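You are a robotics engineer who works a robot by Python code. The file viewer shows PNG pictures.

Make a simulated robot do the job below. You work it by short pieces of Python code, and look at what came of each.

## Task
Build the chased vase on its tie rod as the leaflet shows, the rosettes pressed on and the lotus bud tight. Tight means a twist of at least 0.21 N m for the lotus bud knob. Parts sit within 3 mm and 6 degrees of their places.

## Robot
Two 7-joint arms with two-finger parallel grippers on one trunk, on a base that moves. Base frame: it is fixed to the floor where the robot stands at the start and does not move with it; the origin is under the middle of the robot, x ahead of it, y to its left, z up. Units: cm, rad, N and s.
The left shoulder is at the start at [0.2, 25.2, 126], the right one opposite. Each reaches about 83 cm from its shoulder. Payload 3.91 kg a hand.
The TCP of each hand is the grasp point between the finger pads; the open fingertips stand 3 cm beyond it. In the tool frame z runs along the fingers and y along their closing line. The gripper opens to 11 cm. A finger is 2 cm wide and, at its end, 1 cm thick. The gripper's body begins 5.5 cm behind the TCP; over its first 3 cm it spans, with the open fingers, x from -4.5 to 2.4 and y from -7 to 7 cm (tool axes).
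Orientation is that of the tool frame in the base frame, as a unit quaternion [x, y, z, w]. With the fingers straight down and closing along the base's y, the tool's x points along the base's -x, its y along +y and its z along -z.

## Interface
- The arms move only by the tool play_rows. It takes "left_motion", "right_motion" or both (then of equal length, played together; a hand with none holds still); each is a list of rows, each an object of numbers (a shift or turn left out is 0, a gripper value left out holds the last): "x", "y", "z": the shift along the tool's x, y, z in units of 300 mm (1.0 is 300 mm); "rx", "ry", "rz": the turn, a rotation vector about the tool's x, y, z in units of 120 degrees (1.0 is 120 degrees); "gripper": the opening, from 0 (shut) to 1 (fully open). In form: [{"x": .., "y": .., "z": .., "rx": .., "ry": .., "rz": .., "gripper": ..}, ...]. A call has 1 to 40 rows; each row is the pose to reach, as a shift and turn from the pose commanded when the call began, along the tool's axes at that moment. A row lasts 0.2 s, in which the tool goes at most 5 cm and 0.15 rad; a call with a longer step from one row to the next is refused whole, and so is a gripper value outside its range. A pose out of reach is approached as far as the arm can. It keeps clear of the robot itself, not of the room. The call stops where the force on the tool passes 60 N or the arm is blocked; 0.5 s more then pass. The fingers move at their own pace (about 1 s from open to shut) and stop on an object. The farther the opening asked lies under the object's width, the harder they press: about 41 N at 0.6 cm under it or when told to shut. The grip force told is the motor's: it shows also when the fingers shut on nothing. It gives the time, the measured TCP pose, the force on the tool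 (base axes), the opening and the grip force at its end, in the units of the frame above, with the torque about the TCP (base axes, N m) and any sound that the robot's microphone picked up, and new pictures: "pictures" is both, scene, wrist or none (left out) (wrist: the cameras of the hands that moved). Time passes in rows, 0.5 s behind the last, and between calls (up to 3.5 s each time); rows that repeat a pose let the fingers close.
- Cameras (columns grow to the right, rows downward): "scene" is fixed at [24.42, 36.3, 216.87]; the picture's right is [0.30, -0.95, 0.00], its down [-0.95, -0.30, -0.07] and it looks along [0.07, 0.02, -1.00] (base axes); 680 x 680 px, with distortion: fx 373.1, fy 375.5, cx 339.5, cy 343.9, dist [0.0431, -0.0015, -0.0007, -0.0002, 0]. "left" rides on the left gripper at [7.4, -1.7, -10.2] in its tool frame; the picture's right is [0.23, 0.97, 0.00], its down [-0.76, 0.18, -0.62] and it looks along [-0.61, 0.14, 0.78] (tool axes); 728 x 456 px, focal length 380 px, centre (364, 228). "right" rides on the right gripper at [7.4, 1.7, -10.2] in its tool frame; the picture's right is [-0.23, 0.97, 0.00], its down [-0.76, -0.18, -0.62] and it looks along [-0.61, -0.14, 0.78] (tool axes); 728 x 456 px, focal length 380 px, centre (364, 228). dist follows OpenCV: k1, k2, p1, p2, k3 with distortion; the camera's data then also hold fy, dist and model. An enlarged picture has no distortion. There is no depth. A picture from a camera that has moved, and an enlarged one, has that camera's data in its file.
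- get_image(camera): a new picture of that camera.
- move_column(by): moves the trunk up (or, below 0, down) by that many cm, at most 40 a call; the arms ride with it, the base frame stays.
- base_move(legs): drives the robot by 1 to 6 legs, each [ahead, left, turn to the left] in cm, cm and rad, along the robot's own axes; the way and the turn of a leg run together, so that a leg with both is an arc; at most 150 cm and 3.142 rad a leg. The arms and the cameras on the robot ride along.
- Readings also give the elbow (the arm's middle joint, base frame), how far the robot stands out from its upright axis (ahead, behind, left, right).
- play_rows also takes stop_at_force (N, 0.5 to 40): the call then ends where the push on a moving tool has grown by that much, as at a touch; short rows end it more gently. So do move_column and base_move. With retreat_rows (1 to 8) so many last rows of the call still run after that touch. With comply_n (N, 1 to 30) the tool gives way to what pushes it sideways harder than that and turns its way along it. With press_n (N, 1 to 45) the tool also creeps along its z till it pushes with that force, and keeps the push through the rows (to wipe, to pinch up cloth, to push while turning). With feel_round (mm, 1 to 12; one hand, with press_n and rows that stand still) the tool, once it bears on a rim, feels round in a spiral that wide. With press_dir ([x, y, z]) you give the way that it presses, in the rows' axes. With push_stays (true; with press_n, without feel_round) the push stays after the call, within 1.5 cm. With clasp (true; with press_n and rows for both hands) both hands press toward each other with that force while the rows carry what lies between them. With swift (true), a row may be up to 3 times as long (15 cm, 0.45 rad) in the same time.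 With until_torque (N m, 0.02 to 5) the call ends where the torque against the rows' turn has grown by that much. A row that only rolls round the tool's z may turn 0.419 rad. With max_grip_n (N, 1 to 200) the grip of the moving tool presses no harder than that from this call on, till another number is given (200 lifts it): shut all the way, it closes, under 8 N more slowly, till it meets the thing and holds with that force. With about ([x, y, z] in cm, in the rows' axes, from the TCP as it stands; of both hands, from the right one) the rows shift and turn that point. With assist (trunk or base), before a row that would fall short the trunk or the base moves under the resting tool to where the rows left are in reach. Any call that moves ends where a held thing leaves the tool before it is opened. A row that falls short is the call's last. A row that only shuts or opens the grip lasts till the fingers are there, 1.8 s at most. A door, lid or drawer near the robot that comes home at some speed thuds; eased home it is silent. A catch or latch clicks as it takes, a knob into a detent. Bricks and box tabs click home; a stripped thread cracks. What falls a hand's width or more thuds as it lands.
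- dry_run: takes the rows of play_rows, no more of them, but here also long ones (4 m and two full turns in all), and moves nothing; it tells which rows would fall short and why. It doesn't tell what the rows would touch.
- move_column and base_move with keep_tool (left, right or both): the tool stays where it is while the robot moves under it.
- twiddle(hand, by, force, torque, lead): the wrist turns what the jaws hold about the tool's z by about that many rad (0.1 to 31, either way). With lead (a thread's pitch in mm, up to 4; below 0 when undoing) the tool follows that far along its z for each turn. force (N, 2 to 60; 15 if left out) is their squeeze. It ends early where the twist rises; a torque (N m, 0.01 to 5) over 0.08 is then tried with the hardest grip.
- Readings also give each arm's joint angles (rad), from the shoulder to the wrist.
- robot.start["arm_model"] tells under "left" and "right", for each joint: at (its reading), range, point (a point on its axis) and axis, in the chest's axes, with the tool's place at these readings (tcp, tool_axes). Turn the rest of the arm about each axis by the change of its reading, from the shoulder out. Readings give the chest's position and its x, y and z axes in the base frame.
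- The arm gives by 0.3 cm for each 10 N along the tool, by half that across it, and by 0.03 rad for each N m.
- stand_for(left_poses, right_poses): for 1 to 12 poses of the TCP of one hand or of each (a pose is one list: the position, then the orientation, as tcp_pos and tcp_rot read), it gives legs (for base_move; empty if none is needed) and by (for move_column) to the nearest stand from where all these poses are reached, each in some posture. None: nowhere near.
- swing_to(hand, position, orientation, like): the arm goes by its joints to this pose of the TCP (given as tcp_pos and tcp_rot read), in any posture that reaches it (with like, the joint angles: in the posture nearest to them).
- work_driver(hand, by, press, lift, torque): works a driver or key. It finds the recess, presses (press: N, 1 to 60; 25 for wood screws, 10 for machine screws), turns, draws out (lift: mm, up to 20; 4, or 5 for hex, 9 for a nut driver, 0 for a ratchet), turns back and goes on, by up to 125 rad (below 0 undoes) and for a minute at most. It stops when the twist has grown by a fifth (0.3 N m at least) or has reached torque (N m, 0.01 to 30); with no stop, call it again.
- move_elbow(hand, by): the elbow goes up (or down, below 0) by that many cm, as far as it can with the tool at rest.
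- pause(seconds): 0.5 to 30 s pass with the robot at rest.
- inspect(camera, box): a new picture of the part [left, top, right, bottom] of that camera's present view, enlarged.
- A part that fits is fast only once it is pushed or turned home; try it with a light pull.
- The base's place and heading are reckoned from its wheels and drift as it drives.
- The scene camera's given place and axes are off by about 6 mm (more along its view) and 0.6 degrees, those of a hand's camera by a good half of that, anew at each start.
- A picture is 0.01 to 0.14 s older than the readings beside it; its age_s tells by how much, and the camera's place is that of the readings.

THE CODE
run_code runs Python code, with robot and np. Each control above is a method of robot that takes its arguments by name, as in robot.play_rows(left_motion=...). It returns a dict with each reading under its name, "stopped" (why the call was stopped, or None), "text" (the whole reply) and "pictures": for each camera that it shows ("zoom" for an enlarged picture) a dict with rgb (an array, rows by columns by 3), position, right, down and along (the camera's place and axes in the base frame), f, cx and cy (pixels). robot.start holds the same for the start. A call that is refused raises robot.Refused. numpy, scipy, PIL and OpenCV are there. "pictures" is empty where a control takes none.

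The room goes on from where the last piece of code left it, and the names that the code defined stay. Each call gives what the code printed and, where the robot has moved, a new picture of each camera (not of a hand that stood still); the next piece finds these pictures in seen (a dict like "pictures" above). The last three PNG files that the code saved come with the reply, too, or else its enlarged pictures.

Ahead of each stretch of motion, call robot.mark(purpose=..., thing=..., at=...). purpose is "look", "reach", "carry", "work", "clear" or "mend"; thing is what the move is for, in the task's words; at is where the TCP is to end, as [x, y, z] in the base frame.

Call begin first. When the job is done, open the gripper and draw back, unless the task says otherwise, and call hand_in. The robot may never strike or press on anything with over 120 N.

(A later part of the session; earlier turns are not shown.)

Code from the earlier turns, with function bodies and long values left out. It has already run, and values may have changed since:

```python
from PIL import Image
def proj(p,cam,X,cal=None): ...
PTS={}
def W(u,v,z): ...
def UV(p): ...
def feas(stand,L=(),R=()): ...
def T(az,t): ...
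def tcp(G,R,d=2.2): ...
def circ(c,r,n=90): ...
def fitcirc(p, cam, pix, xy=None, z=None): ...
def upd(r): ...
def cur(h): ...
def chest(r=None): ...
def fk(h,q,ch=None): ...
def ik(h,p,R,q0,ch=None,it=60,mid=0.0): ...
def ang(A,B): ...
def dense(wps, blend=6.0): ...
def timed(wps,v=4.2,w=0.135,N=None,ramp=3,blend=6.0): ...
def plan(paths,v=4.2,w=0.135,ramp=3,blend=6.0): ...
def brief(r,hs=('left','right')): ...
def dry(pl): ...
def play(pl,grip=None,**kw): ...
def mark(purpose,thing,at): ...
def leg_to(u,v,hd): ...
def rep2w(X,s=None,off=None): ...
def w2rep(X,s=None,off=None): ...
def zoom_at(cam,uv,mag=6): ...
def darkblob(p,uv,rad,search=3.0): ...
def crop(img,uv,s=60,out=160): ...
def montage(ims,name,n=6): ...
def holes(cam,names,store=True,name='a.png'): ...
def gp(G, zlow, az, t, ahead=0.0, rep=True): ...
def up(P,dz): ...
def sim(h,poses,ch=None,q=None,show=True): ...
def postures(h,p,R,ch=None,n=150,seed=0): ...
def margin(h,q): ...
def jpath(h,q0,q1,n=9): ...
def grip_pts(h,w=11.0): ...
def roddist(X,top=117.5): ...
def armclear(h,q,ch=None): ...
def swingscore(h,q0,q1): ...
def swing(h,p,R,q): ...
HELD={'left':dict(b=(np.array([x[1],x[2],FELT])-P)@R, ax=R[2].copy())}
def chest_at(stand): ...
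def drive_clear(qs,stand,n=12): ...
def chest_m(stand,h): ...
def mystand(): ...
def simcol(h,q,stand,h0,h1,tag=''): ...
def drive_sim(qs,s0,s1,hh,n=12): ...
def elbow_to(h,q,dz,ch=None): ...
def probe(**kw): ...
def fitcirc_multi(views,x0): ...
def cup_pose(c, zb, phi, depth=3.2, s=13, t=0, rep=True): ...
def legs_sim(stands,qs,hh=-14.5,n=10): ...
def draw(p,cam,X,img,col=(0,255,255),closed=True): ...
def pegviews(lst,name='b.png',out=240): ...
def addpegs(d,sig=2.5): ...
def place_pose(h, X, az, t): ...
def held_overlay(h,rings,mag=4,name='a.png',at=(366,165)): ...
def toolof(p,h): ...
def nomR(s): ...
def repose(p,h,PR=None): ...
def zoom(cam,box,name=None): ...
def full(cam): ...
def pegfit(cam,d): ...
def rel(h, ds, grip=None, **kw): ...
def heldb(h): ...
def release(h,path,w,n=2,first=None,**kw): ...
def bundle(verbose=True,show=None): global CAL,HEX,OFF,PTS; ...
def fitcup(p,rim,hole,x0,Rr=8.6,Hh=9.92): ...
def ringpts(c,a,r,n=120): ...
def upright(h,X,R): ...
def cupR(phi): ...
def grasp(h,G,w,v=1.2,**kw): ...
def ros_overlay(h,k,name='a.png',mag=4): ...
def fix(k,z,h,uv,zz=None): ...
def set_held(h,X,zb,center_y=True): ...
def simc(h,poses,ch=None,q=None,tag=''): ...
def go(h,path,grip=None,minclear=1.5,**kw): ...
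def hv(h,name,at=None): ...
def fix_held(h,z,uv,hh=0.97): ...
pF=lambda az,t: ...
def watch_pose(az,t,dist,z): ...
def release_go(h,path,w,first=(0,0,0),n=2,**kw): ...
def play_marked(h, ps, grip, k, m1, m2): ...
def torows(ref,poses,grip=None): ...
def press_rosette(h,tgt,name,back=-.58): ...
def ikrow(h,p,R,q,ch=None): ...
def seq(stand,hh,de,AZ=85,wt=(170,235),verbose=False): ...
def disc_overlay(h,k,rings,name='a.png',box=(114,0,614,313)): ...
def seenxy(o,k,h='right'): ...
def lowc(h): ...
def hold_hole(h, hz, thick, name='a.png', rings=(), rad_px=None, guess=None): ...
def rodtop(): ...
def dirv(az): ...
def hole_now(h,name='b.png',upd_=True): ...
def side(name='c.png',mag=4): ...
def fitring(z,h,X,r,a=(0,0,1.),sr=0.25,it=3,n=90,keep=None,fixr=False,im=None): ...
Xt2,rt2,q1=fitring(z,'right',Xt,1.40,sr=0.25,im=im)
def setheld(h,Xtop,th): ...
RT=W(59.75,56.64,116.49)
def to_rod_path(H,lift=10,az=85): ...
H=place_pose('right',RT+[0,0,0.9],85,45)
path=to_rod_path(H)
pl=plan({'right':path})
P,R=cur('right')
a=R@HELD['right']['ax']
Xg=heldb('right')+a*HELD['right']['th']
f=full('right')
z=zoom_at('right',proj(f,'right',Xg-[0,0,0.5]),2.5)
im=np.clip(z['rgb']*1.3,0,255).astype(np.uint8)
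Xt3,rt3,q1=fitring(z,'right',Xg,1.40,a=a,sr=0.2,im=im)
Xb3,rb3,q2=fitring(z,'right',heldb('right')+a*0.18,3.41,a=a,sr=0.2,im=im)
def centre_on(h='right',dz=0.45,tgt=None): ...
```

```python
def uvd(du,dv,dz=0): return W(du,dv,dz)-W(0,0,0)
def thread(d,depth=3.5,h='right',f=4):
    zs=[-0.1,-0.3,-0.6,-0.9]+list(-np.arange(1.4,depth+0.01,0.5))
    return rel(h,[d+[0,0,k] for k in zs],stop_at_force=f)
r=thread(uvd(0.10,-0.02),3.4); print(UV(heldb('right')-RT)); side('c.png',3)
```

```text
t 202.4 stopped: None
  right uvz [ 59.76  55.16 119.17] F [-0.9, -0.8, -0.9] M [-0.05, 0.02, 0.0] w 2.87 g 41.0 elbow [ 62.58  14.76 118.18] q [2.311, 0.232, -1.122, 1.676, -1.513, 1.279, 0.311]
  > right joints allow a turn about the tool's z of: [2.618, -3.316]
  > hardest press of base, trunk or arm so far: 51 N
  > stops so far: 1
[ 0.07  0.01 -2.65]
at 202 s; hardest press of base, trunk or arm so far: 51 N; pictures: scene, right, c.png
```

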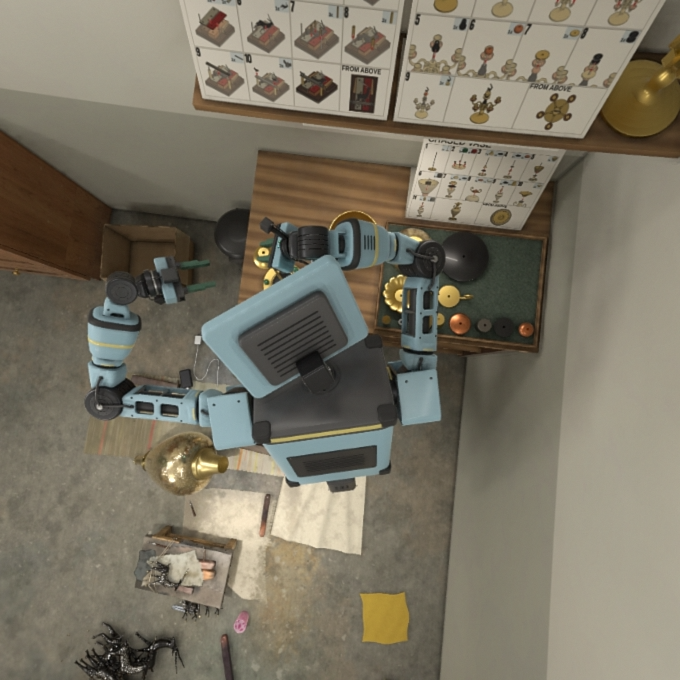

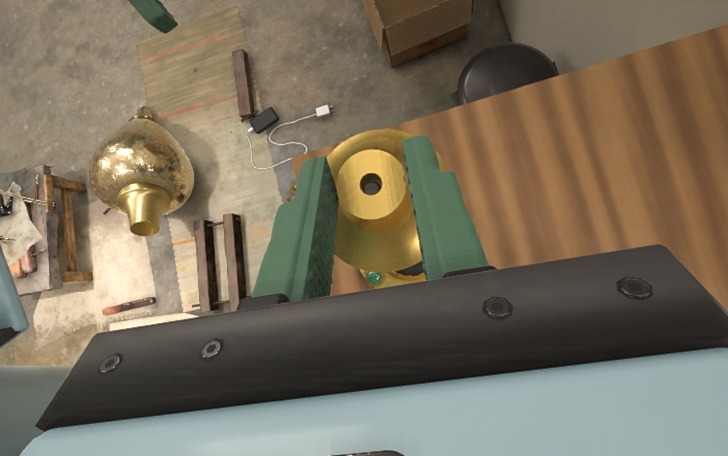

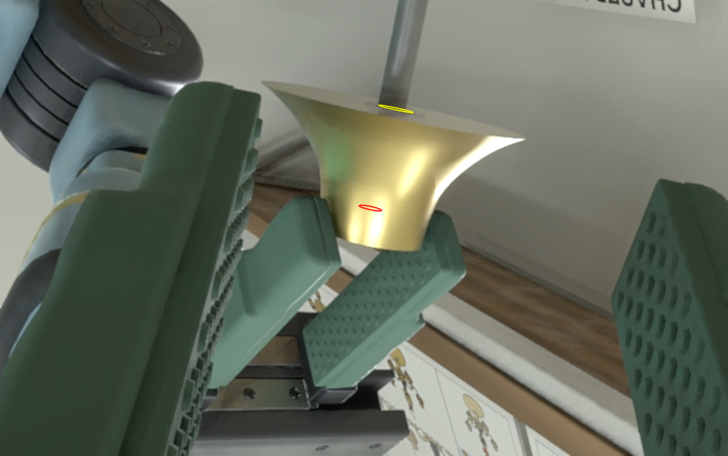

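```python
def slide(ztop,h='right',gap=0.8,v=2.6,f=4,over=0.3,xy=None):
    P,R=cur(h); xy=RT if xy is None else xy
    G=upright(h,xy*[1,1,0]+[0,0,ztop+gap],R)
    pl=plan({h:[G]},v=v,ramp=3); simc(h,pl[h]); d=dry(pl); assert 'every row' in d['text']
    r=play(pl); print(UV(heldb(h)))
    if r['stopped']: return r
    dz=heldb(h)[2]-ztop+over; n=max(2,int(np.ceil(dz/0.3)))
    r=rel(h,[[0,0,-dz*(i+1)/n] for i in range(n)],stop_at_force=f); print(UV(heldb(h))); return r
r=slide(83.18)
```

```text
right err 0.01 clear 1.7 end 1.7 margin 0.58 q [ 1.81  0.35 -1.48  1.91 -2.1   0.9   0.39] elbow [ 62.61  11.11 101.09] min v 11.1 min z 101.1
every row is in reach
t 205.7 stopped: None
  right uvz [59.61 55.15 89.17] F [-0.2, -0.2, -1.0] M [-0.03, 0.05, 0.03] w 2.87 g 40.6 elbow [ 62.57  11.28 100.78] q [1.801, 0.346, -1.478, 1.911, -2.112, 0.908, 0.396]
  > right joints allow a turn about the tool's z of: [3.316, -4.712]
  > hardest press of base, trunk or arm so far: 51 N
  > stops so far: 1
[59.74 56.67 83.85]
t 206.7 stopped: None
  right uvz [59.64 55.19 88.38] F [-0.7, -1.5, 2.5] M [-0.02, 0.18, 0.05] w 2.87 g 40.5 elbow [ 62.33  11.38 100.52] q [1.785, 0.347, -1.484, 1.902, -2.121, 0.894, 0.386]
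  > right joints allow a turn about the tool's z of: [3.316, -4.712]
  > hardest press of base, trunk or arm so far: 51 N
  > stops so far: 1
[59.74 56.72 83.06]
at 207 s; hardest press of base, trunk or arm so far: 51 N; pictures: scene, right
```

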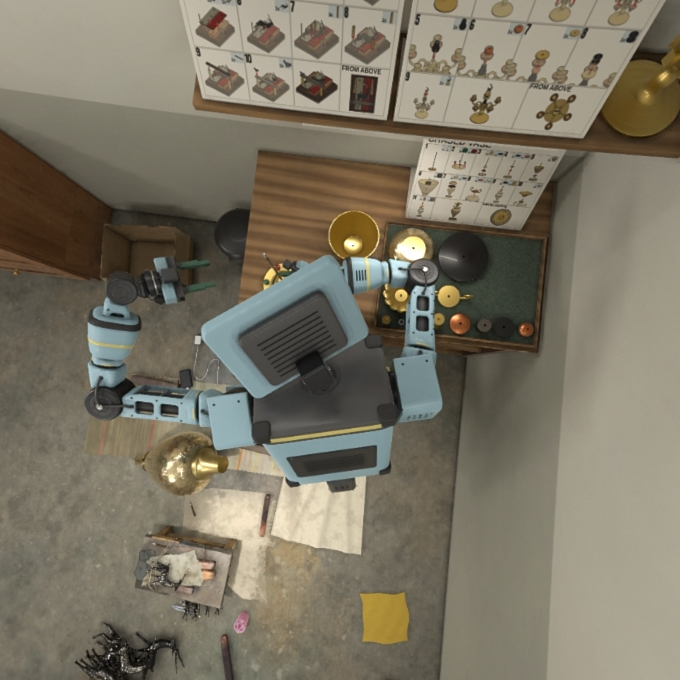

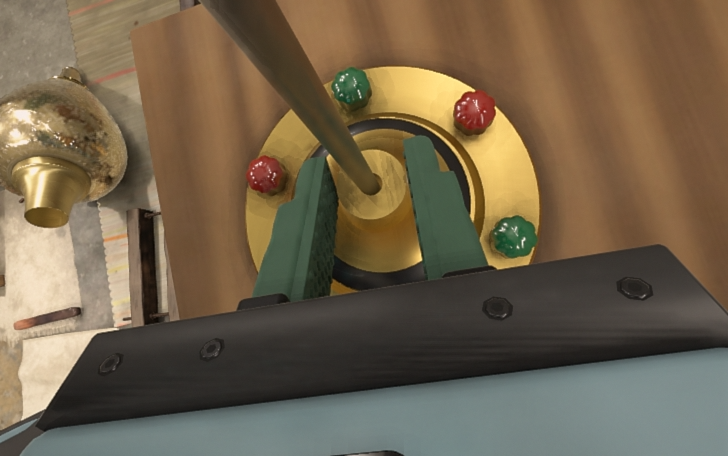

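```python
STACK={'base':82.15,'bdome':83.12,'foot':86.38}
P,R=cur('right')
back=(P+uvd(-1,-9,7),R)
for az in(-55,-65,-75):
    Gb=gp(PTS['ball'],81.2,az,45,ahead=0.0)
    path=[back,(w2rep(W(69,10,97)),T(30,30)),(w2rep(W(60,-22,96)),T(az+25,42)),up(Gb,4)]
    print(az,UV(Gb[0]))
    try:
        ps=release_go('right',path,5.9,n=2); print(len(ps)); simc('right',ps+[Gb])
    except AssertionError as e: print(e)
```

```text
-55 [ 52.59 -29.73  84.03]
 right err 0.01 clear 1.7 end 45.6 margin 0.1 q [ 2.06  2.38 -1.85  2.19 -2.53  1.01  1.37] elbow [ 15.16 -18.13 109.93] min v -21.7 min z 100.3
every row is in reach
28
 right err 0.01 clear 1.7 end 45.6 margin 0.1 q [ 2.11  2.36 -2.    2.15 -2.66  0.97  1.45] elbow [ 15.93 -18.47 108.27] min v -21.7 min z 100.3
-65 [ 52.8  -29.61  84.03]
 right err 0.01 clear 1.7 end 45.6 margin 0.09 q [ 1.98  2.3  -1.83  2.19 -2.55  1.16  1.61] elbow [ 17.9  -19.35 111.37] min v -21.7 min z 100.3
every row is in reach
29
 right err 0.01 clear 1.7 end 45.6 margin 0.09 q [ 2.02  2.25 -1.97  2.15 -2.66  1.11  1.7 ] elbow [ 19.07 -19.82 110.22] min v -21.7 min z 100.3
-75 [ 53.04 -29.52  84.03]
 right err 0.01 clear 1.7 end 45.6 margin 0.07 q [ 1.91  2.21 -1.78  2.18 -2.51  1.3   1.8 ] elbow [ 20.89 -20.33 112.43] min v -21.7 min z 100.3
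every row is in reach
31
 right err 0.01 clear 1.7 end 45.6 margin 0.07 q [ 1.92  2.15 -1.92  2.13 -2.6   1.25  1.91] elbow [ 22.4  -20.79 111.61] min v -21.7 min z 100.3
at 207 s; hardest press of base, trunk or arm so far: 51 N; pictures: scene
```

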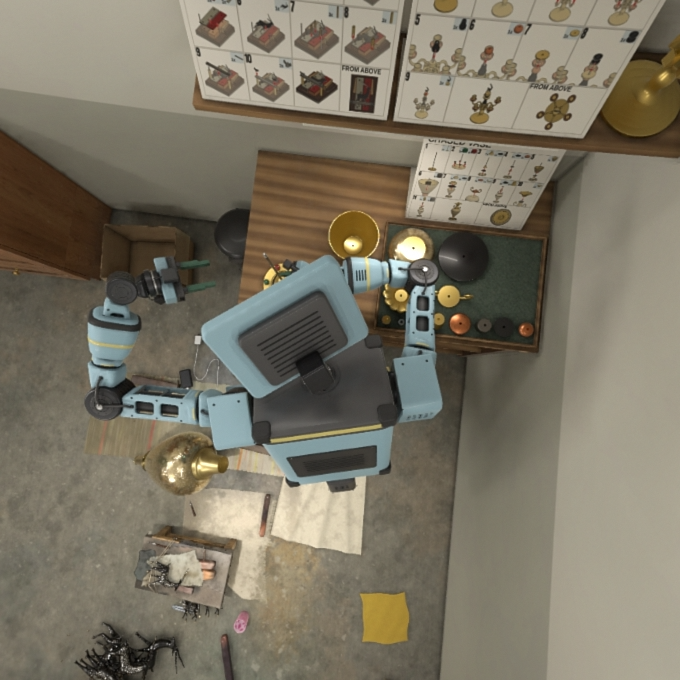

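```python
az=-65
Gb=gp(PTS['ball'],81.2,az,45,ahead=0.0)
path=[back,(w2rep(W(69,10,97)),T(30,30)),(w2rep(W(60,-22,96)),T(az+25,42)),up(Gb,4)]
ps=release_go('right',path,6.0,n=2)
mark('clear','brass foot',back[0])
mark('reach','copper ball',ps[-1][0])
r=play({'right':ps},{'right':6.0})
f=full('right'); X=w2rep(PTS['ball']); z=zoom_at('right',proj(f,'right',X-[0,0,0.5]),2.5); im=np.clip(z['rgb']*1.3,0,255).astype(np.uint8)
Xe,re,q=fitring(z,'right',X-[0,0,1.05],2.48,sr=0.4,im=im); print(UV(Xe),re,q,UV(X)); Image.fromarray(im).save('a.png')
```

```text
right err 0.01 clear 1.7 end 45.6 margin 0.09 q [ 1.98  2.3  -1.83  2.19 -2.55  1.16  1.61] elbow [ 17.9  -19.35 111.37] min v -21.7 min z 100.3
every row is in reach
t 213.4 stopped: None
  right uvz [ 52.38 -29.42  87.78] F [-0.6, -0.9, 0.4] M [0.0, -0.01, -0.02] w 5.98 g 0.0 elbow [ 17.27 -19.17 110.84] q [2.005, 2.313, -1.838, 2.21, -2.559, 1.169, 1.606]
  > right joints allow a turn about the tool's z of: [1.92, -5.76]
  > hardest press of base, trunk or arm so far: 51 N
  > stops so far: 1
[ 53.57 -30.97  81.77] 2.5063644470601534 0.9 [ 53.41 -30.89  82.82]
at 213 s; hardest press of base, trunk or arm so far: 51 N; pictures: scene, right, a.png
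```

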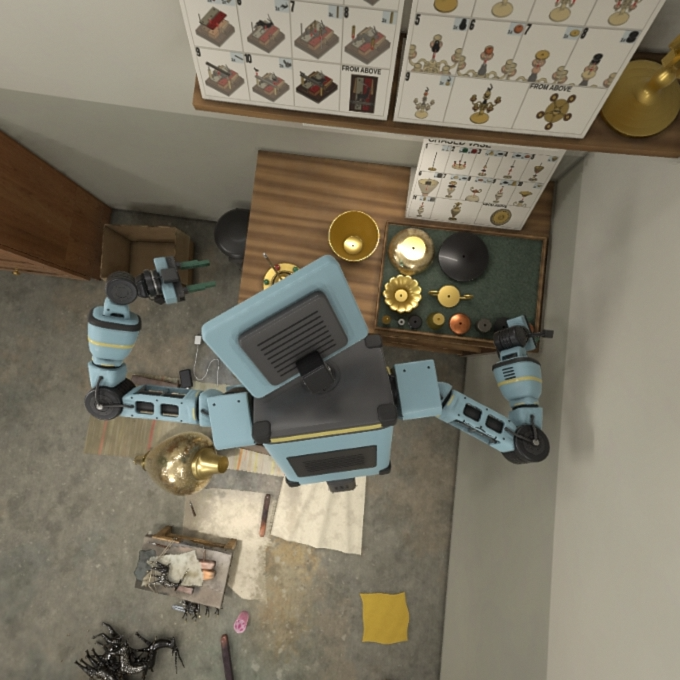

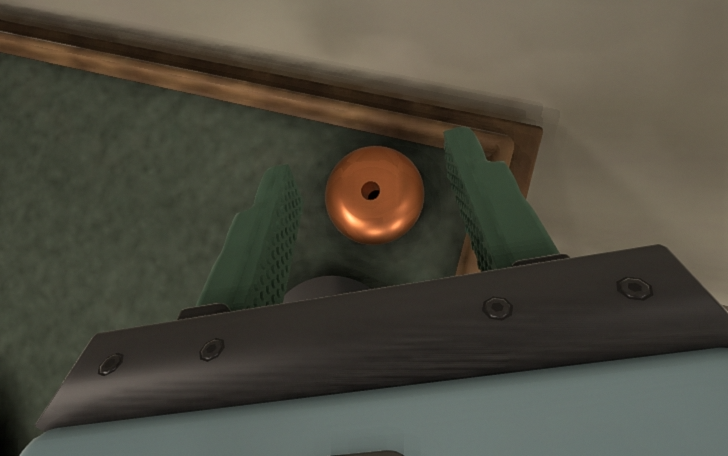

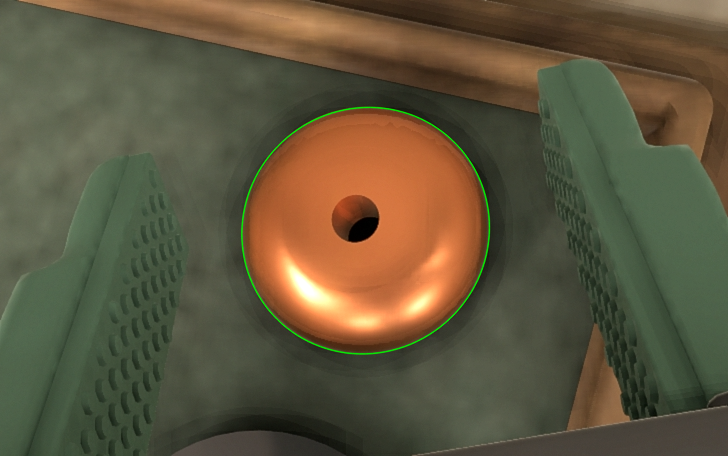

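```python
Gb=gp(rep2w(Xe),81.15,az,45,ahead=0.0); mark('reach','copper ball',Gb[0])
r=grasp('right',Gb,6.1)
f=full('right'); X=Xe*[1,1,0]+[0,0,82.82]; z=zoom_at('right',proj(f,'right',X-[0,0,0.5]),2.5); im=np.clip(z['rgb']*1.3,0,255).astype(np.uint8)
Xe2,re,q=fitring(z,'right',Xe,2.5,sr=0.25,im=im); print(UV(Xe2),re,q)
Xh,rh,q=fitring(z,'right',Xe2*[1,1,0]+[0,0,82.82],0.445,sr=0.12,im=im); print(UV(Xh),rh,q,'lowc',lowc('right'))
Image.fromarray(im).save('a.png')
```

```text
t 215.8 stopped: None
  right uvz [ 52.92 -29.78  83.98] F [-0.2, 0.3, -0.2] M [-0.01, 0.0, 0.05] w 4.86 g 41.0 elbow [ 18.83 -19.69 109.5 ] q [2.053, 2.255, -1.986, 2.14, -2.66, 1.124, 1.67]
  > right joints allow a turn about the tool's z of: [1.92, -5.585]
  > hardest press of base, trunk or arm so far: 51 N
  > stops so far: 1
  off [-0.04 -0.1   0.  ] 0.4
[ 53.5  -30.96  81.77] 2.512618684060557 0.8222222222222222
[ 53.5  -30.97  82.82] 0.45473038445613206 1.0 lowc 81.15195254109867
at 216 s; hardest press of base, trunk or arm so far: 51 N; pictures: scene, right, a.png
```

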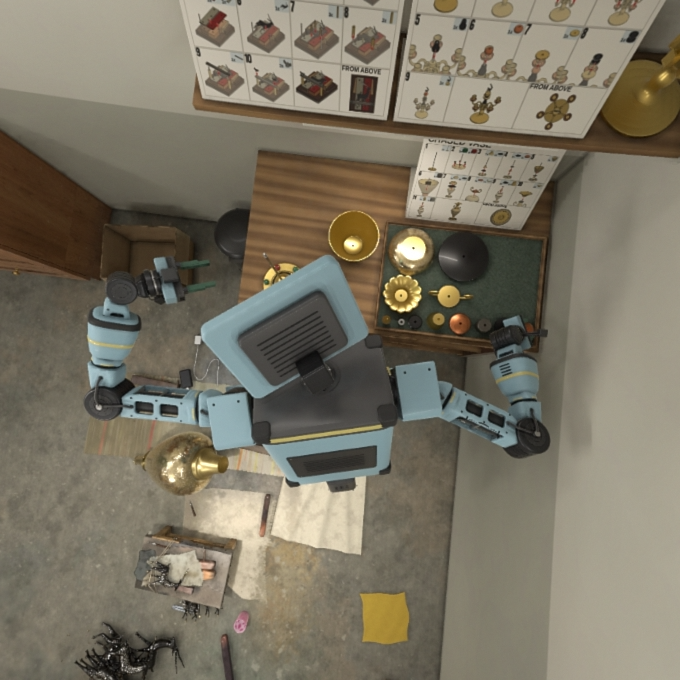

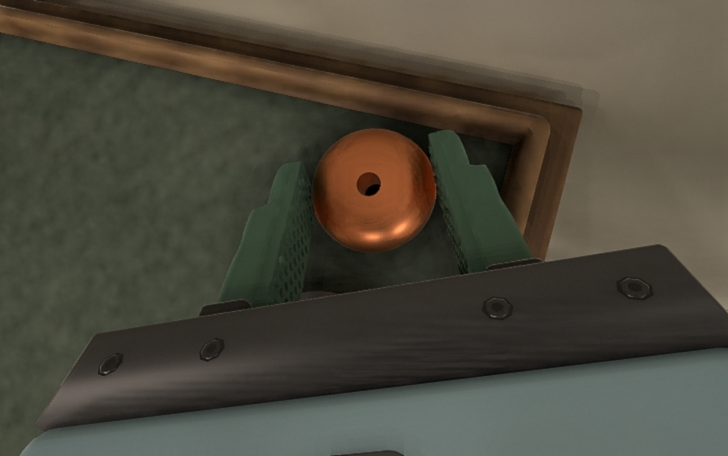

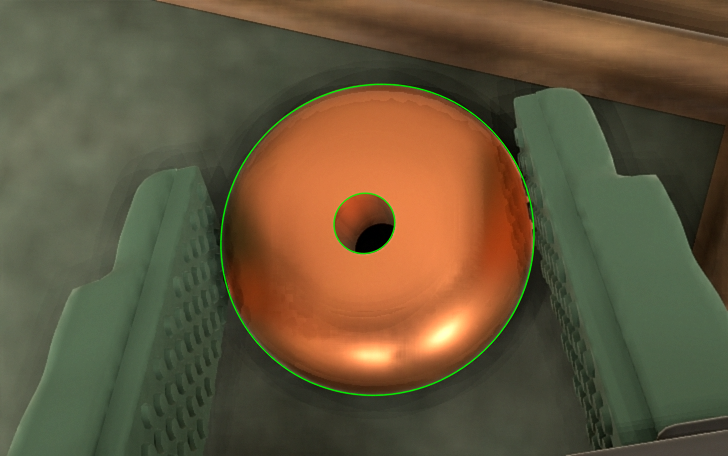

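```python
setheld('right',Xh,2.1)
RT=W(59.76,56.64,116.49)
H=place_pose('right',RT+[0,0,1.3],85,45)
P=cur('right')
path=[up(P,8),(w2rep(W(61,-20,99)),T(-35,42)),(w2rep(W(70,12,108)),T(35,38)),(H[0]-14*dirv(85)+uvd(1,0,1),H[1]),H]
mark('carry','copper ball',H[0])
r=go('right',path)
def recheck(h,rings,name='b.png',mag=2.5):
    P,R=cur(h); a=R@HELD[h]['ax']; B=heldb(h)
    f=full(h); z=zoom_at(h,proj(f,h,B+a*HELD[h]['th']*0.7),mag); im=np.clip(z['rgb']*1.3,0,255).astype(np.uint8); out=[]
    for hz,rr in rings:
        X,r_,q=fitring(z,h,B+a*hz,rr,a=a,sr=0.12 if rr<0.6 else 0.2,im=im); out.append(X-B-a*hz); print('ring',hz,rr,'moved',UV(out[-1]),round(r_,3),round(q,2))
    Image.fromarray(im).save(name); print('off',UV(B-RT),'tilt',np.degrees(np.arccos(min(1,a[2]))).round(2)); return out
o=recheck('right',[(2.1,0.45),(1.05,2.51)]); side('c.png',4)
```

```text
held [-1.37 -0.03  3.24] [ 0.71  0.01 -0.71]
 right err 0.01 clear 5.5 end 5.5 margin 0.11 q [ 2.34  0.22 -1.1   1.64 -1.5   1.31  0.3 ] elbow [ 62.18  15.31 119.33] min v -21.6 min z 111.1
every row is in reach
t 222.2 stopped: None
  right uvz [ 59.92  55.15 121.39] F [0.0, 0.1, -0.4] M [-0.02, -0.01, 0.02] w 4.86 g 41.3 elbow [ 62.2   15.26 119.21] q [2.353, 0.215, -1.1, 1.627, -1.494, 1.306, 0.288]
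  > right joints allow a turn about the tool's z of: [2.967, -3.142]
  > hardest press of base, trunk or arm so far: 51 N
  > stops so far: 1
ring 2.1 0.45 moved [ 0.   -0.01 -0.  ] 0.458 1.0
ring 1.05 2.51 moved [ 0. -0. -0.] 2.497 0.67
off [ 0.26 -0.15  1.65] tilt 0.47
at 222 s; hardest press of base, trunk or arm so far: 51 N; pictures: scene, right, b.png, c.png
```

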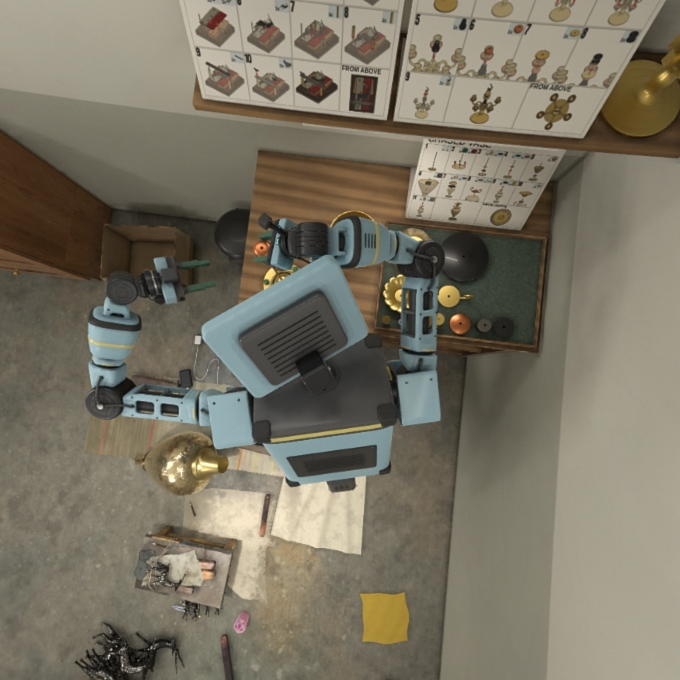

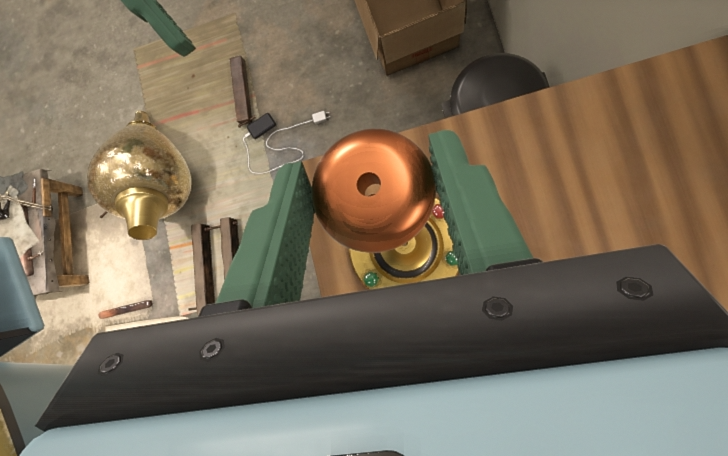

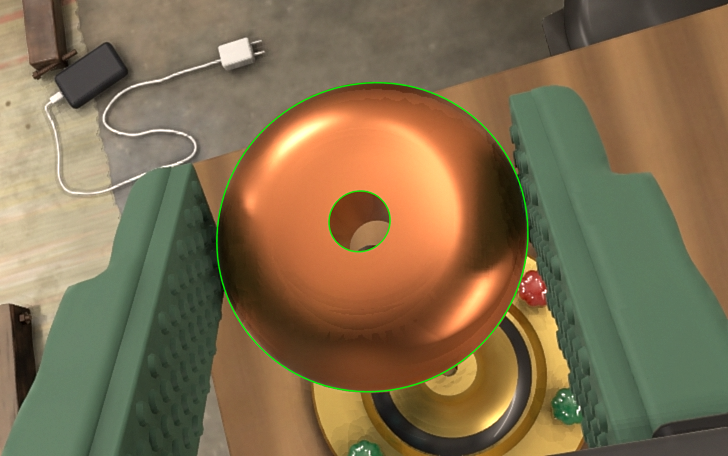

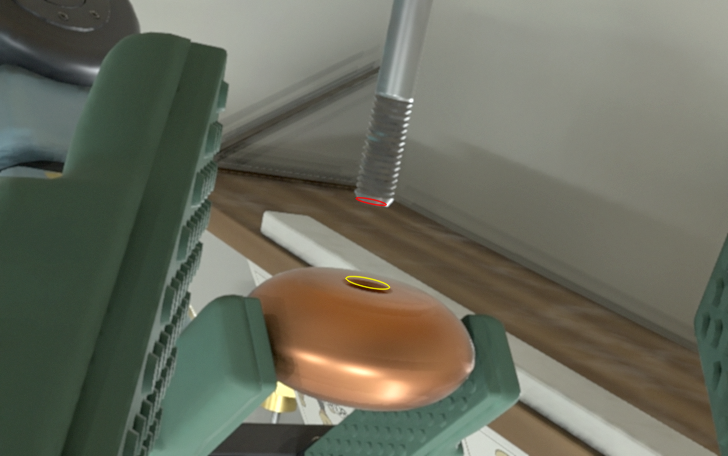

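```python
def thread_auto(h='right',depth=2.6,f=4,tgt=None,corr=(0,0,0)):
    tgt=(RT if tgt is None else tgt)+np.array(corr,float)
    P,R=cur(h); h0=heldb(h)[2]-tgt[2]
    zs=[]
    if h0>0.9: zs+=list(np.linspace(h0,0.45,int(np.ceil((h0-0.45)/0.5))+1)[1:])
    else: zs+=[max(h0-0.1,0.3)]
    zs+=[0.2,-0.1,-0.4]+list(-np.arange(0.9,depth+0.01,0.5))
    ps=[upright(h,tgt+[0,0,k],R) for k in zs]
    r=play({h:ps},stop_at_force=f); print('off',UV(heldb(h)-tgt)); return r
r=thread_auto(); side('c.png',3)
```

```text
t 224.6 stopped: None
  right uvz [ 59.61  55.34 117.45] F [-1.5, 1.0, 0.1] M [0.03, 0.03, 0.04] w 4.86 g 41.2 elbow [ 62.8   14.3  117.54] q [2.297, 0.243, -1.154, 1.709, -1.538, 1.248, 0.323]
  > right joints allow a turn about the tool's z of: [2.618, -3.316]
  > hardest press of base, trunk or arm so far: 51 N
  > stops so far: 1
off [-0.08  0.01 -2.3 ]
at 225 s; hardest press of base, trunk or arm so far: 51 N; pictures: scene, right, c.png
```

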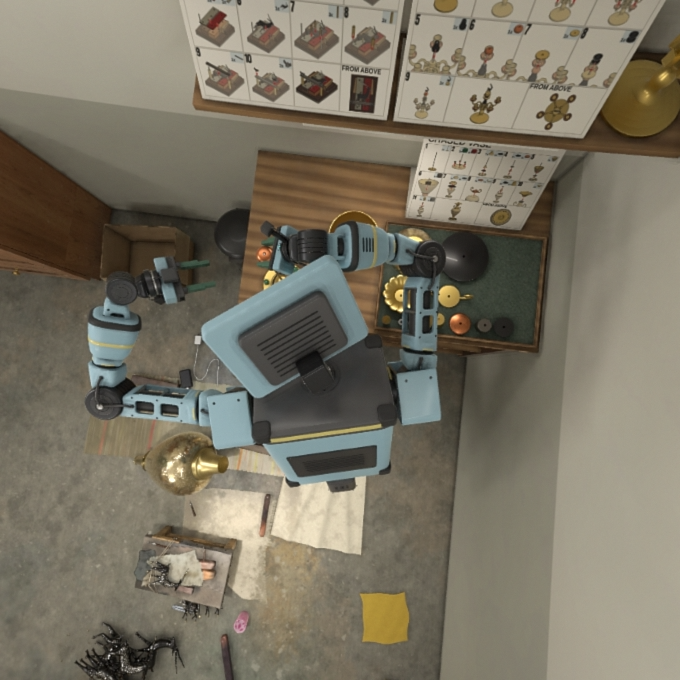

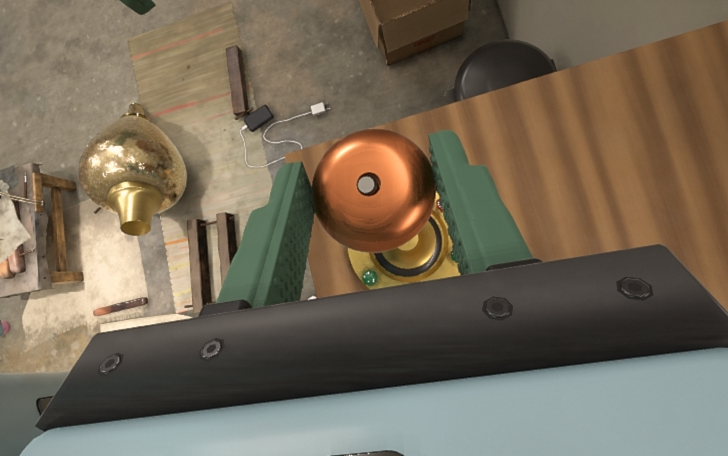

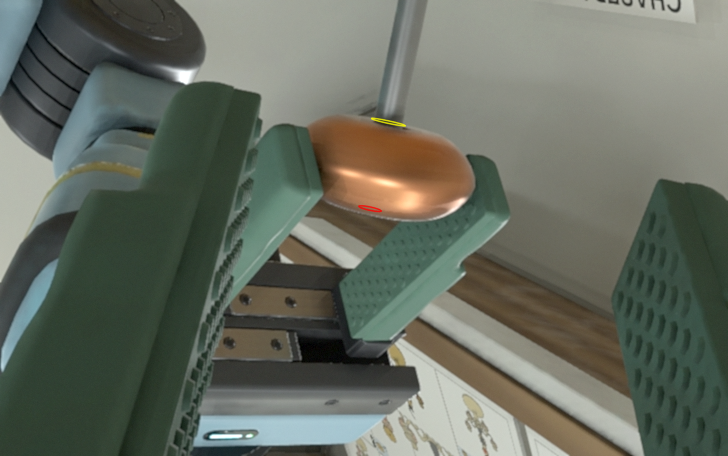

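```python
r=slide(STACK['foot'],xy=W(59.73,56.64,0))
P,R=cur('right')
back=(P+uvd(-1,-9,6),R)
for az in(-47,-60,-75):
    Gd=gp(PTS['dish'],81.2,az,42,ahead=0.0)
    path=[back,(w2rep(W(69,10,98)),T(30,30)),(w2rep(W(62,-17,97)),T(az+25,40)),up(Gd,4)]
    print(az,UV(Gd[0]))
    try:
        ps=release_go('right',path,5.9,n=2); print(len(ps)); simc('right',ps+[Gd])
    except AssertionError as e: print(e)
```

```text
right err 0.0 clear 1.5 end 1.5 margin 0.59 q [ 1.85  0.34 -1.49  1.91 -2.08  0.91  0.41] elbow [ 62.82  11.44 102.16] min v 11.4 min z 102.2
every row is in reach
t 227.7 stopped: None
  right uvz [59.63 55.31 90.4 ] F [-2.2, 1.0, 0.2] M [0.03, 0.02, 0.02] w 4.86 g 40.5 elbow [ 62.86  11.32 101.99] q [1.84, 0.34, -1.487, 1.915, -2.094, 0.915, 0.417]
  > right joints allow a turn about the tool's z of: [3.316, -4.887]
  > hardest press of base, trunk or arm so far: 51 N
  > stops so far: 1
[59.75 56.63 87.14]
t 229.2 stopped: stopped in row 4 (right hand): the force on the tool changed by as much as was asked; the commanded pose now lies on the row's line, as far along as the tool got
  right uvz [59.63 55.37 89.56] F [-2.9, 2.3, 0.1] M [0.05, 0.05, 0.02] w 4.86 g 41.4 elbow [ 62.55  11.37 101.32] q [1.822, 0.342, -1.491, 1.911, -2.107, 0.901, 0.41]
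  > right joints allow a turn about the tool's z of: [3.316, -4.887]
  > hardest press of base, trunk or arm so far: 51 N
  > stops so far: 1
  > stopped in row 4 (right hand): the force on the tool changed by as much as was asked; the commanded pose now lies on the row's line, as far along as the tool got
[59.73 56.69 86.3 ]
-47 [ 52.56 -22.17  84.1 ]
 right err 0.01 clear 1.5 end 45.8 margin 0.11 q [ 2.03  2.4  -1.85  2.4  -2.52  1.07  1.37] elbow [ 14.51 -17.99 110.33] min v -21.8 min z 101.5
every row is in reach
27
 right err 0.01 clear 1.5 end 45.8 margin 0.11 q [ 2.09  2.37 -2.02  2.35 -2.67  1.03  1.44] elbow [ 15.36 -18.41 108.73] min v -21.8 min z 101.5
-60 [ 52.79 -21.99  84.1 ]
 right err 0.01 clear 1.5 end 45.8 margin 0.09 q [ 1.95  2.28 -1.81  2.4  -2.54  1.26  1.69] elbow [ 18.41 -19.69 111.96] min v -21.9 min z 101.5
every row is in reach
29
 right err 0.01 clear 1.5 end 45.8 margin 0.09 q [ 1.96  2.22 -1.97  2.36 -2.67  1.22  1.78] elbow [ 19.86 -20.25 111.02] min v -21.9 min z 101.5
-75 [ 53.09 -21.87  84.1 ]
 right err 0.01 clear 1.5 end 45.8 margin 0.08 q [ 1.87  2.14 -1.74  2.37 -2.46  1.48  1.97] elbow [ 23.1  -21.01 112.82] min v -21.9 min z 101.5
every row is in reach
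31
 right err 0.01 clear 1.5 end 45.8 margin 0.08 q [ 1.85  2.08 -1.87  2.32 -2.56  1.42  2.07] elbow [ 24.92 -21.41 112.25] min v -21.9 min z 101.5
at 229 s; hardest press of base, trunk or arm so far: 51 N; pictures: scene, right
```

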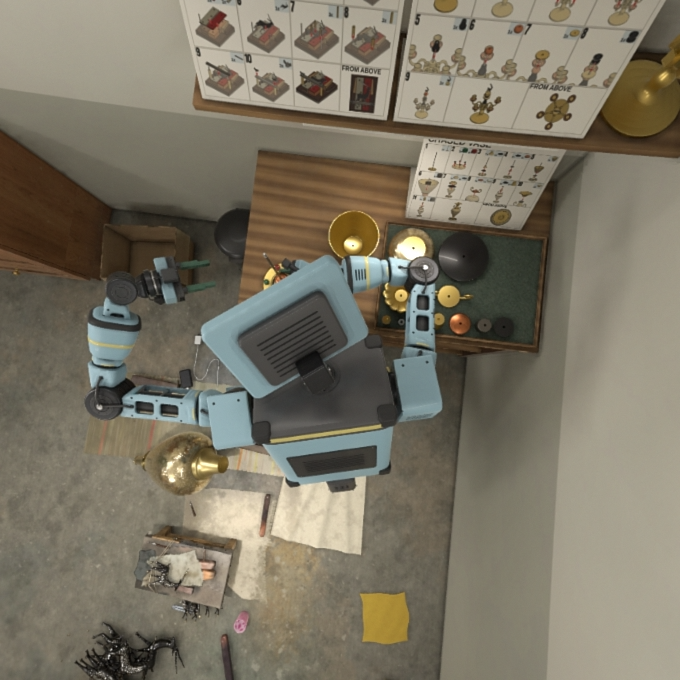

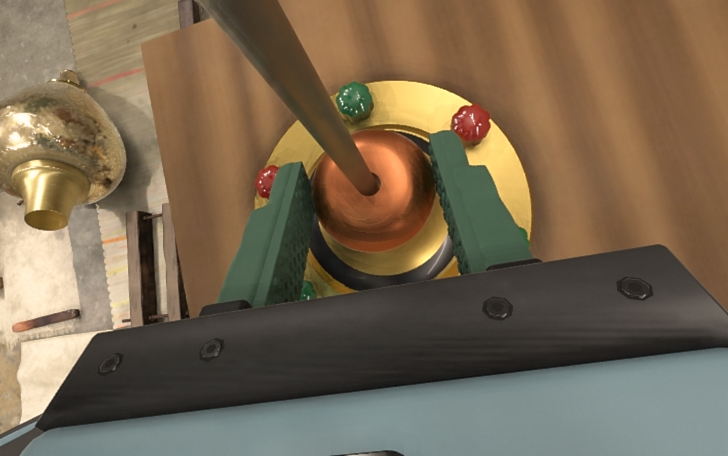

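```python
STACK['ball']=88.45
az=-45
Gd=gp(PTS['dish'],81.2,az,42,ahead=0.0)
path=[back,(w2rep(W(69,10,98)),T(30,30)),(w2rep(W(62,-18,96)),T(az+25,38)),(Gd[0]+uvd(0.2,-0.2,3),Gd[1])]
ps=release_go('right',path,6.5,n=2)
g=[6.5]*10+list(np.linspace(6.5,8.1,6))+[8.1]*(len(ps)-16)
mark('clear','copper ball',back[0])
mark('reach','black dish',ps[-1][0])
r=play({'right':ps},{'right':g})
f=full('right'); X=w2rep(PTS['dish']); z=zoom_at('right',proj(f,'right',X-[0,0,0.2]),2); im=np.clip(z['rgb']*1.8,0,255).astype(np.uint8)
Xe,re,q=fitring(z,'right',X,3.5,sr=0.4,im=im); print(UV(Xe),re,q,UV(X))
Xh,rh,q=fitring(z,'right',Xe,0.45,sr=0.15,im=im); print(UV(Xh),rh,q); Image.fromarray(im).save('a.png')
```

```text
right err 0.01 clear 1.5 end 45.8 margin 0.11 q [ 2.05  2.4  -1.89  2.37 -2.55  1.02  1.34] elbow [ 14.41 -17.94 109.84] min v -21.8 min z 101.5
every row is in reach
t 235.3 stopped: None
  right uvz [ 52.8  -22.53  87.53] F [0.9, -0.5, -0.4] M [-0.01, 0.01, -0.01] w 8.1 g 0.0 elbow [ 13.94 -17.6  109.12] q [2.082, 2.417, -1.899, 2.372, -2.541, 1.028, 1.307]
  > right joints allow a turn about the tool's z of: [2.094, -5.061]
  > hardest press of base, trunk or arm so far: 51 N
  > stops so far: 1
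[ 53.55 -23.22  81.83] 3.5142029379728132 0.9555555555555556 [ 53.42 -23.09  81.83]
[ 53.55 -23.23  81.83] 0.44504912223737014 0.9222222222222223
at 235 s; hardest press of base, trunk or arm so far: 51 N; pictures: scene, right, a.png
```

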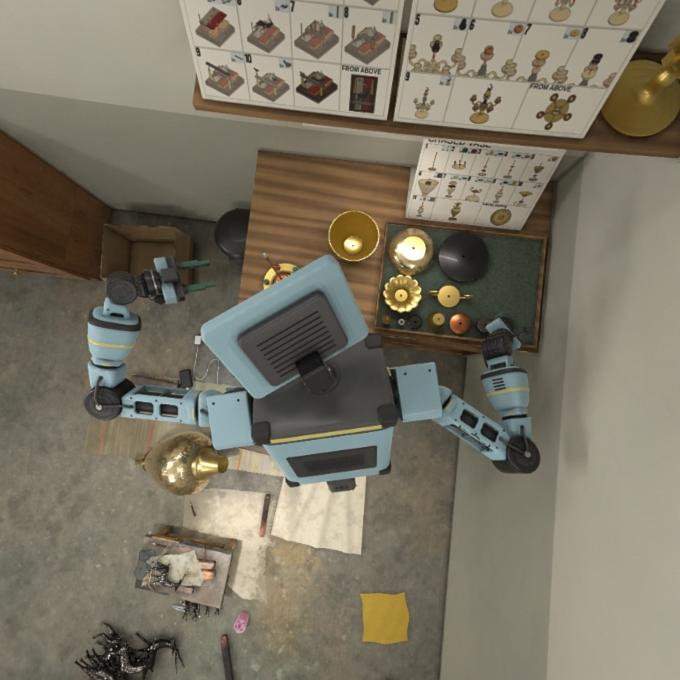

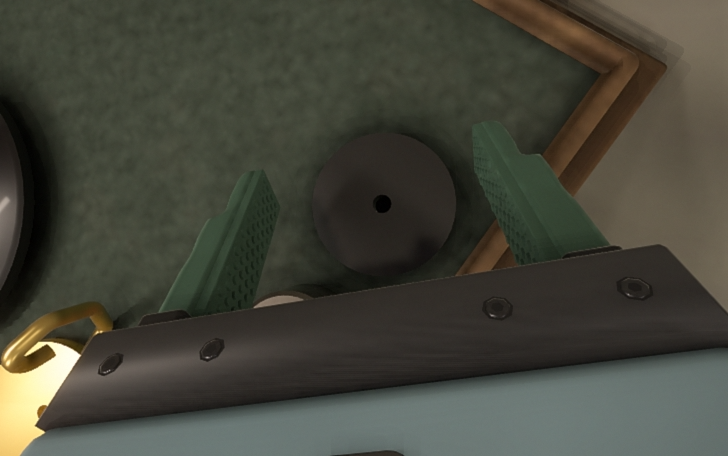

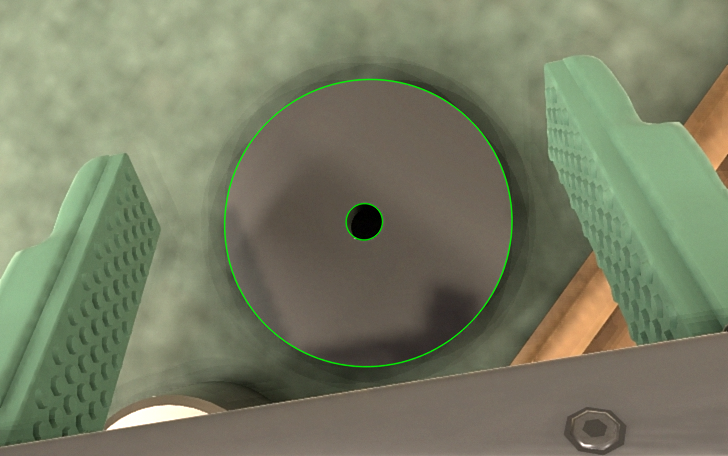

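```python
Gd=gp(rep2w(Xe),81.12,az,42,ahead=0.0); mark('reach','black dish',Gd[0])
r=grasp('right',Gd,8.1)
f=full('right'); z=zoom_at('right',proj(f,'right',Xe-[0,0,0.2]),2); im=np.clip(z['rgb']*1.8,0,255).astype(np.uint8)
Xe2,re,q=fitring(z,'right',Xe,3.51,sr=0.25,im=im); print(UV(Xe2),re,q)
Xh,rh,q=fitring(z,'right',Xe2,0.445,sr=0.12,im=im); print(UV(Xh),rh,q,'lowc',lowc('right'))
Image.fromarray(im).save('a.png')
```

```text
t 237.5 stopped: None
  right uvz [ 52.72 -22.33  84.02] F [0.1, 0.0, -0.4] M [-0.02, 0.0, -0.01] w 6.81 g 41.5 elbow [ 14.78 -17.74 107.68] q [2.129, 2.389, -2.04, 2.339, -2.665, 1.009, 1.37]
  > right joints allow a turn about the tool's z of: [1.92, -4.887]
  > hardest press of base, trunk or arm so far: 51 N
  > stops so far: 1
  off [0.07 0.01 0.  ] 0.48
[ 53.6  -23.19  81.83] 3.511411248280702 0.8444444444444444
[ 53.61 -23.19  81.83] 0.4505554414828538 0.9444444444444444 lowc 81.12073330258312
at 238 s; hardest press of base, trunk or arm so far: 51 N; pictures: scene, right, a.png
```

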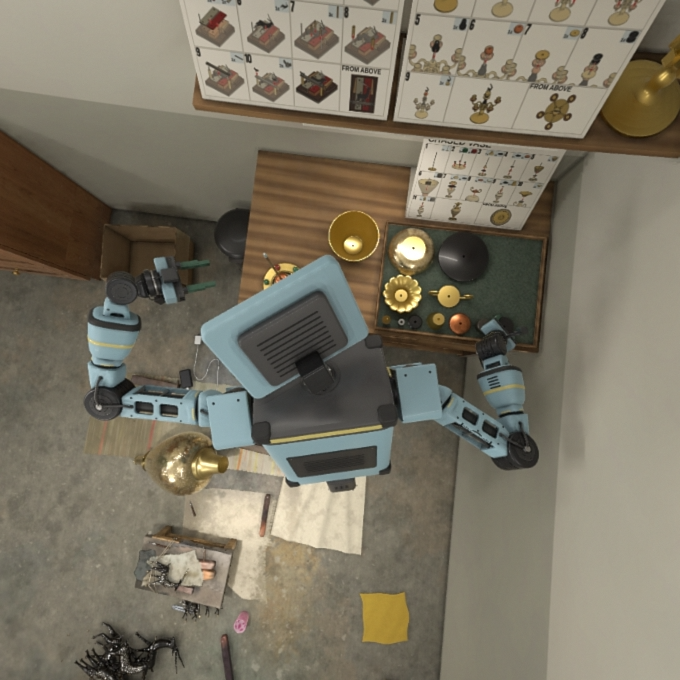

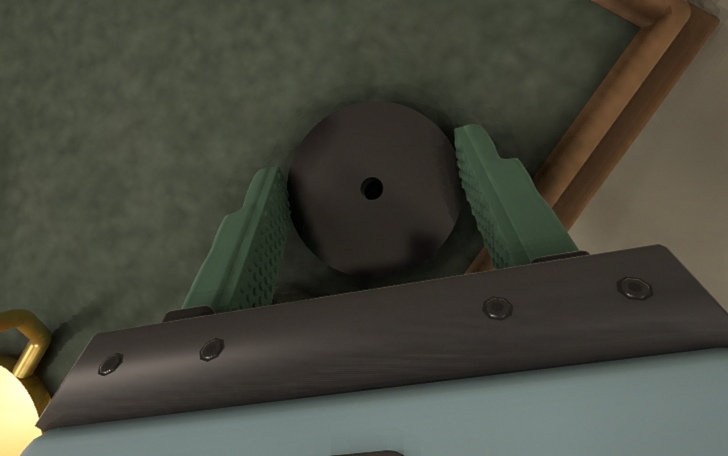

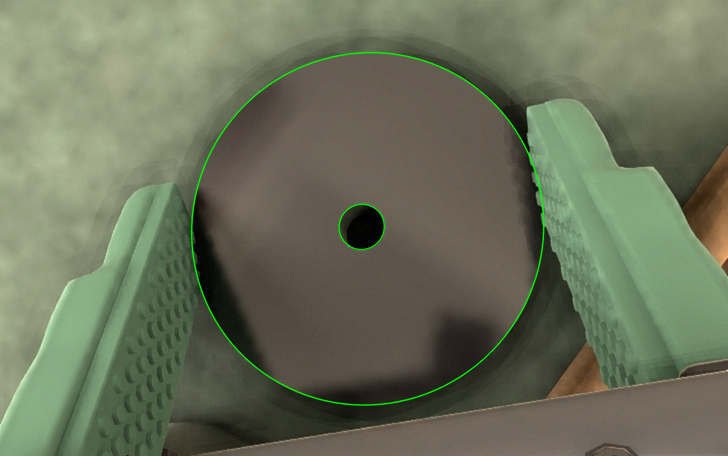

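```python
setheld('right',Xh,1.11)
RT=W(59.73,56.66,116.49)
H=place_pose('right',RT+[0,0,1.3],85,42)
P=cur('right')
path=[(P[0]+uvd(1.0,-1.0,4),P[1]),(w2rep(W(63,-21,97)),T(-25,40)),(w2rep(W(70,12,108)),T(35,38)),(H[0]-14*dirv(85)+uvd(1,0,1),H[1]),H]
mark('carry','black dish',H[0])
r=go('right',path)
o=recheck('right',[(1.11,0.45),(1.11,3.51)],mag=2); side('c.png',4)
```

```text
held [-1.29 -0.04  3.28] [ 0.67  0.01 -0.74]
 right err 0.01 clear 5.5 end 5.5 margin 0.17 q [ 2.37  0.19 -1.14  1.59 -1.46  1.33  0.28] elbow [ 61.67  15.74 120.68] min v -21.9 min z 111.3
every row is in reach
t 243.3 stopped: None
  right uvz [ 59.29  55.38 121.13] F [-0.8, -0.3, -0.6] M [-0.02, 0.01, 0.0] w 6.81 g 40.7 elbow [ 61.73  15.73 120.86] q [2.381, 0.197, -1.136, 1.606, -1.454, 1.332, 0.284]
  > right joints allow a turn about the tool's z of: [2.793, -3.142]
  > hardest press of base, trunk or arm so far: 51 N
  > stops so far: 1
ring 1.11 0.45 moved [-0.   -0.01 -0.  ] 0.461 0.88
ring 1.11 3.51 moved [ 0. -0.  0.] 3.504 0.91
off [-0.35 -0.05  1.34] tilt 0.21
at 243 s; hardest press of base, trunk or arm so far: 51 N; pictures: scene, right, b.png, c.png
```

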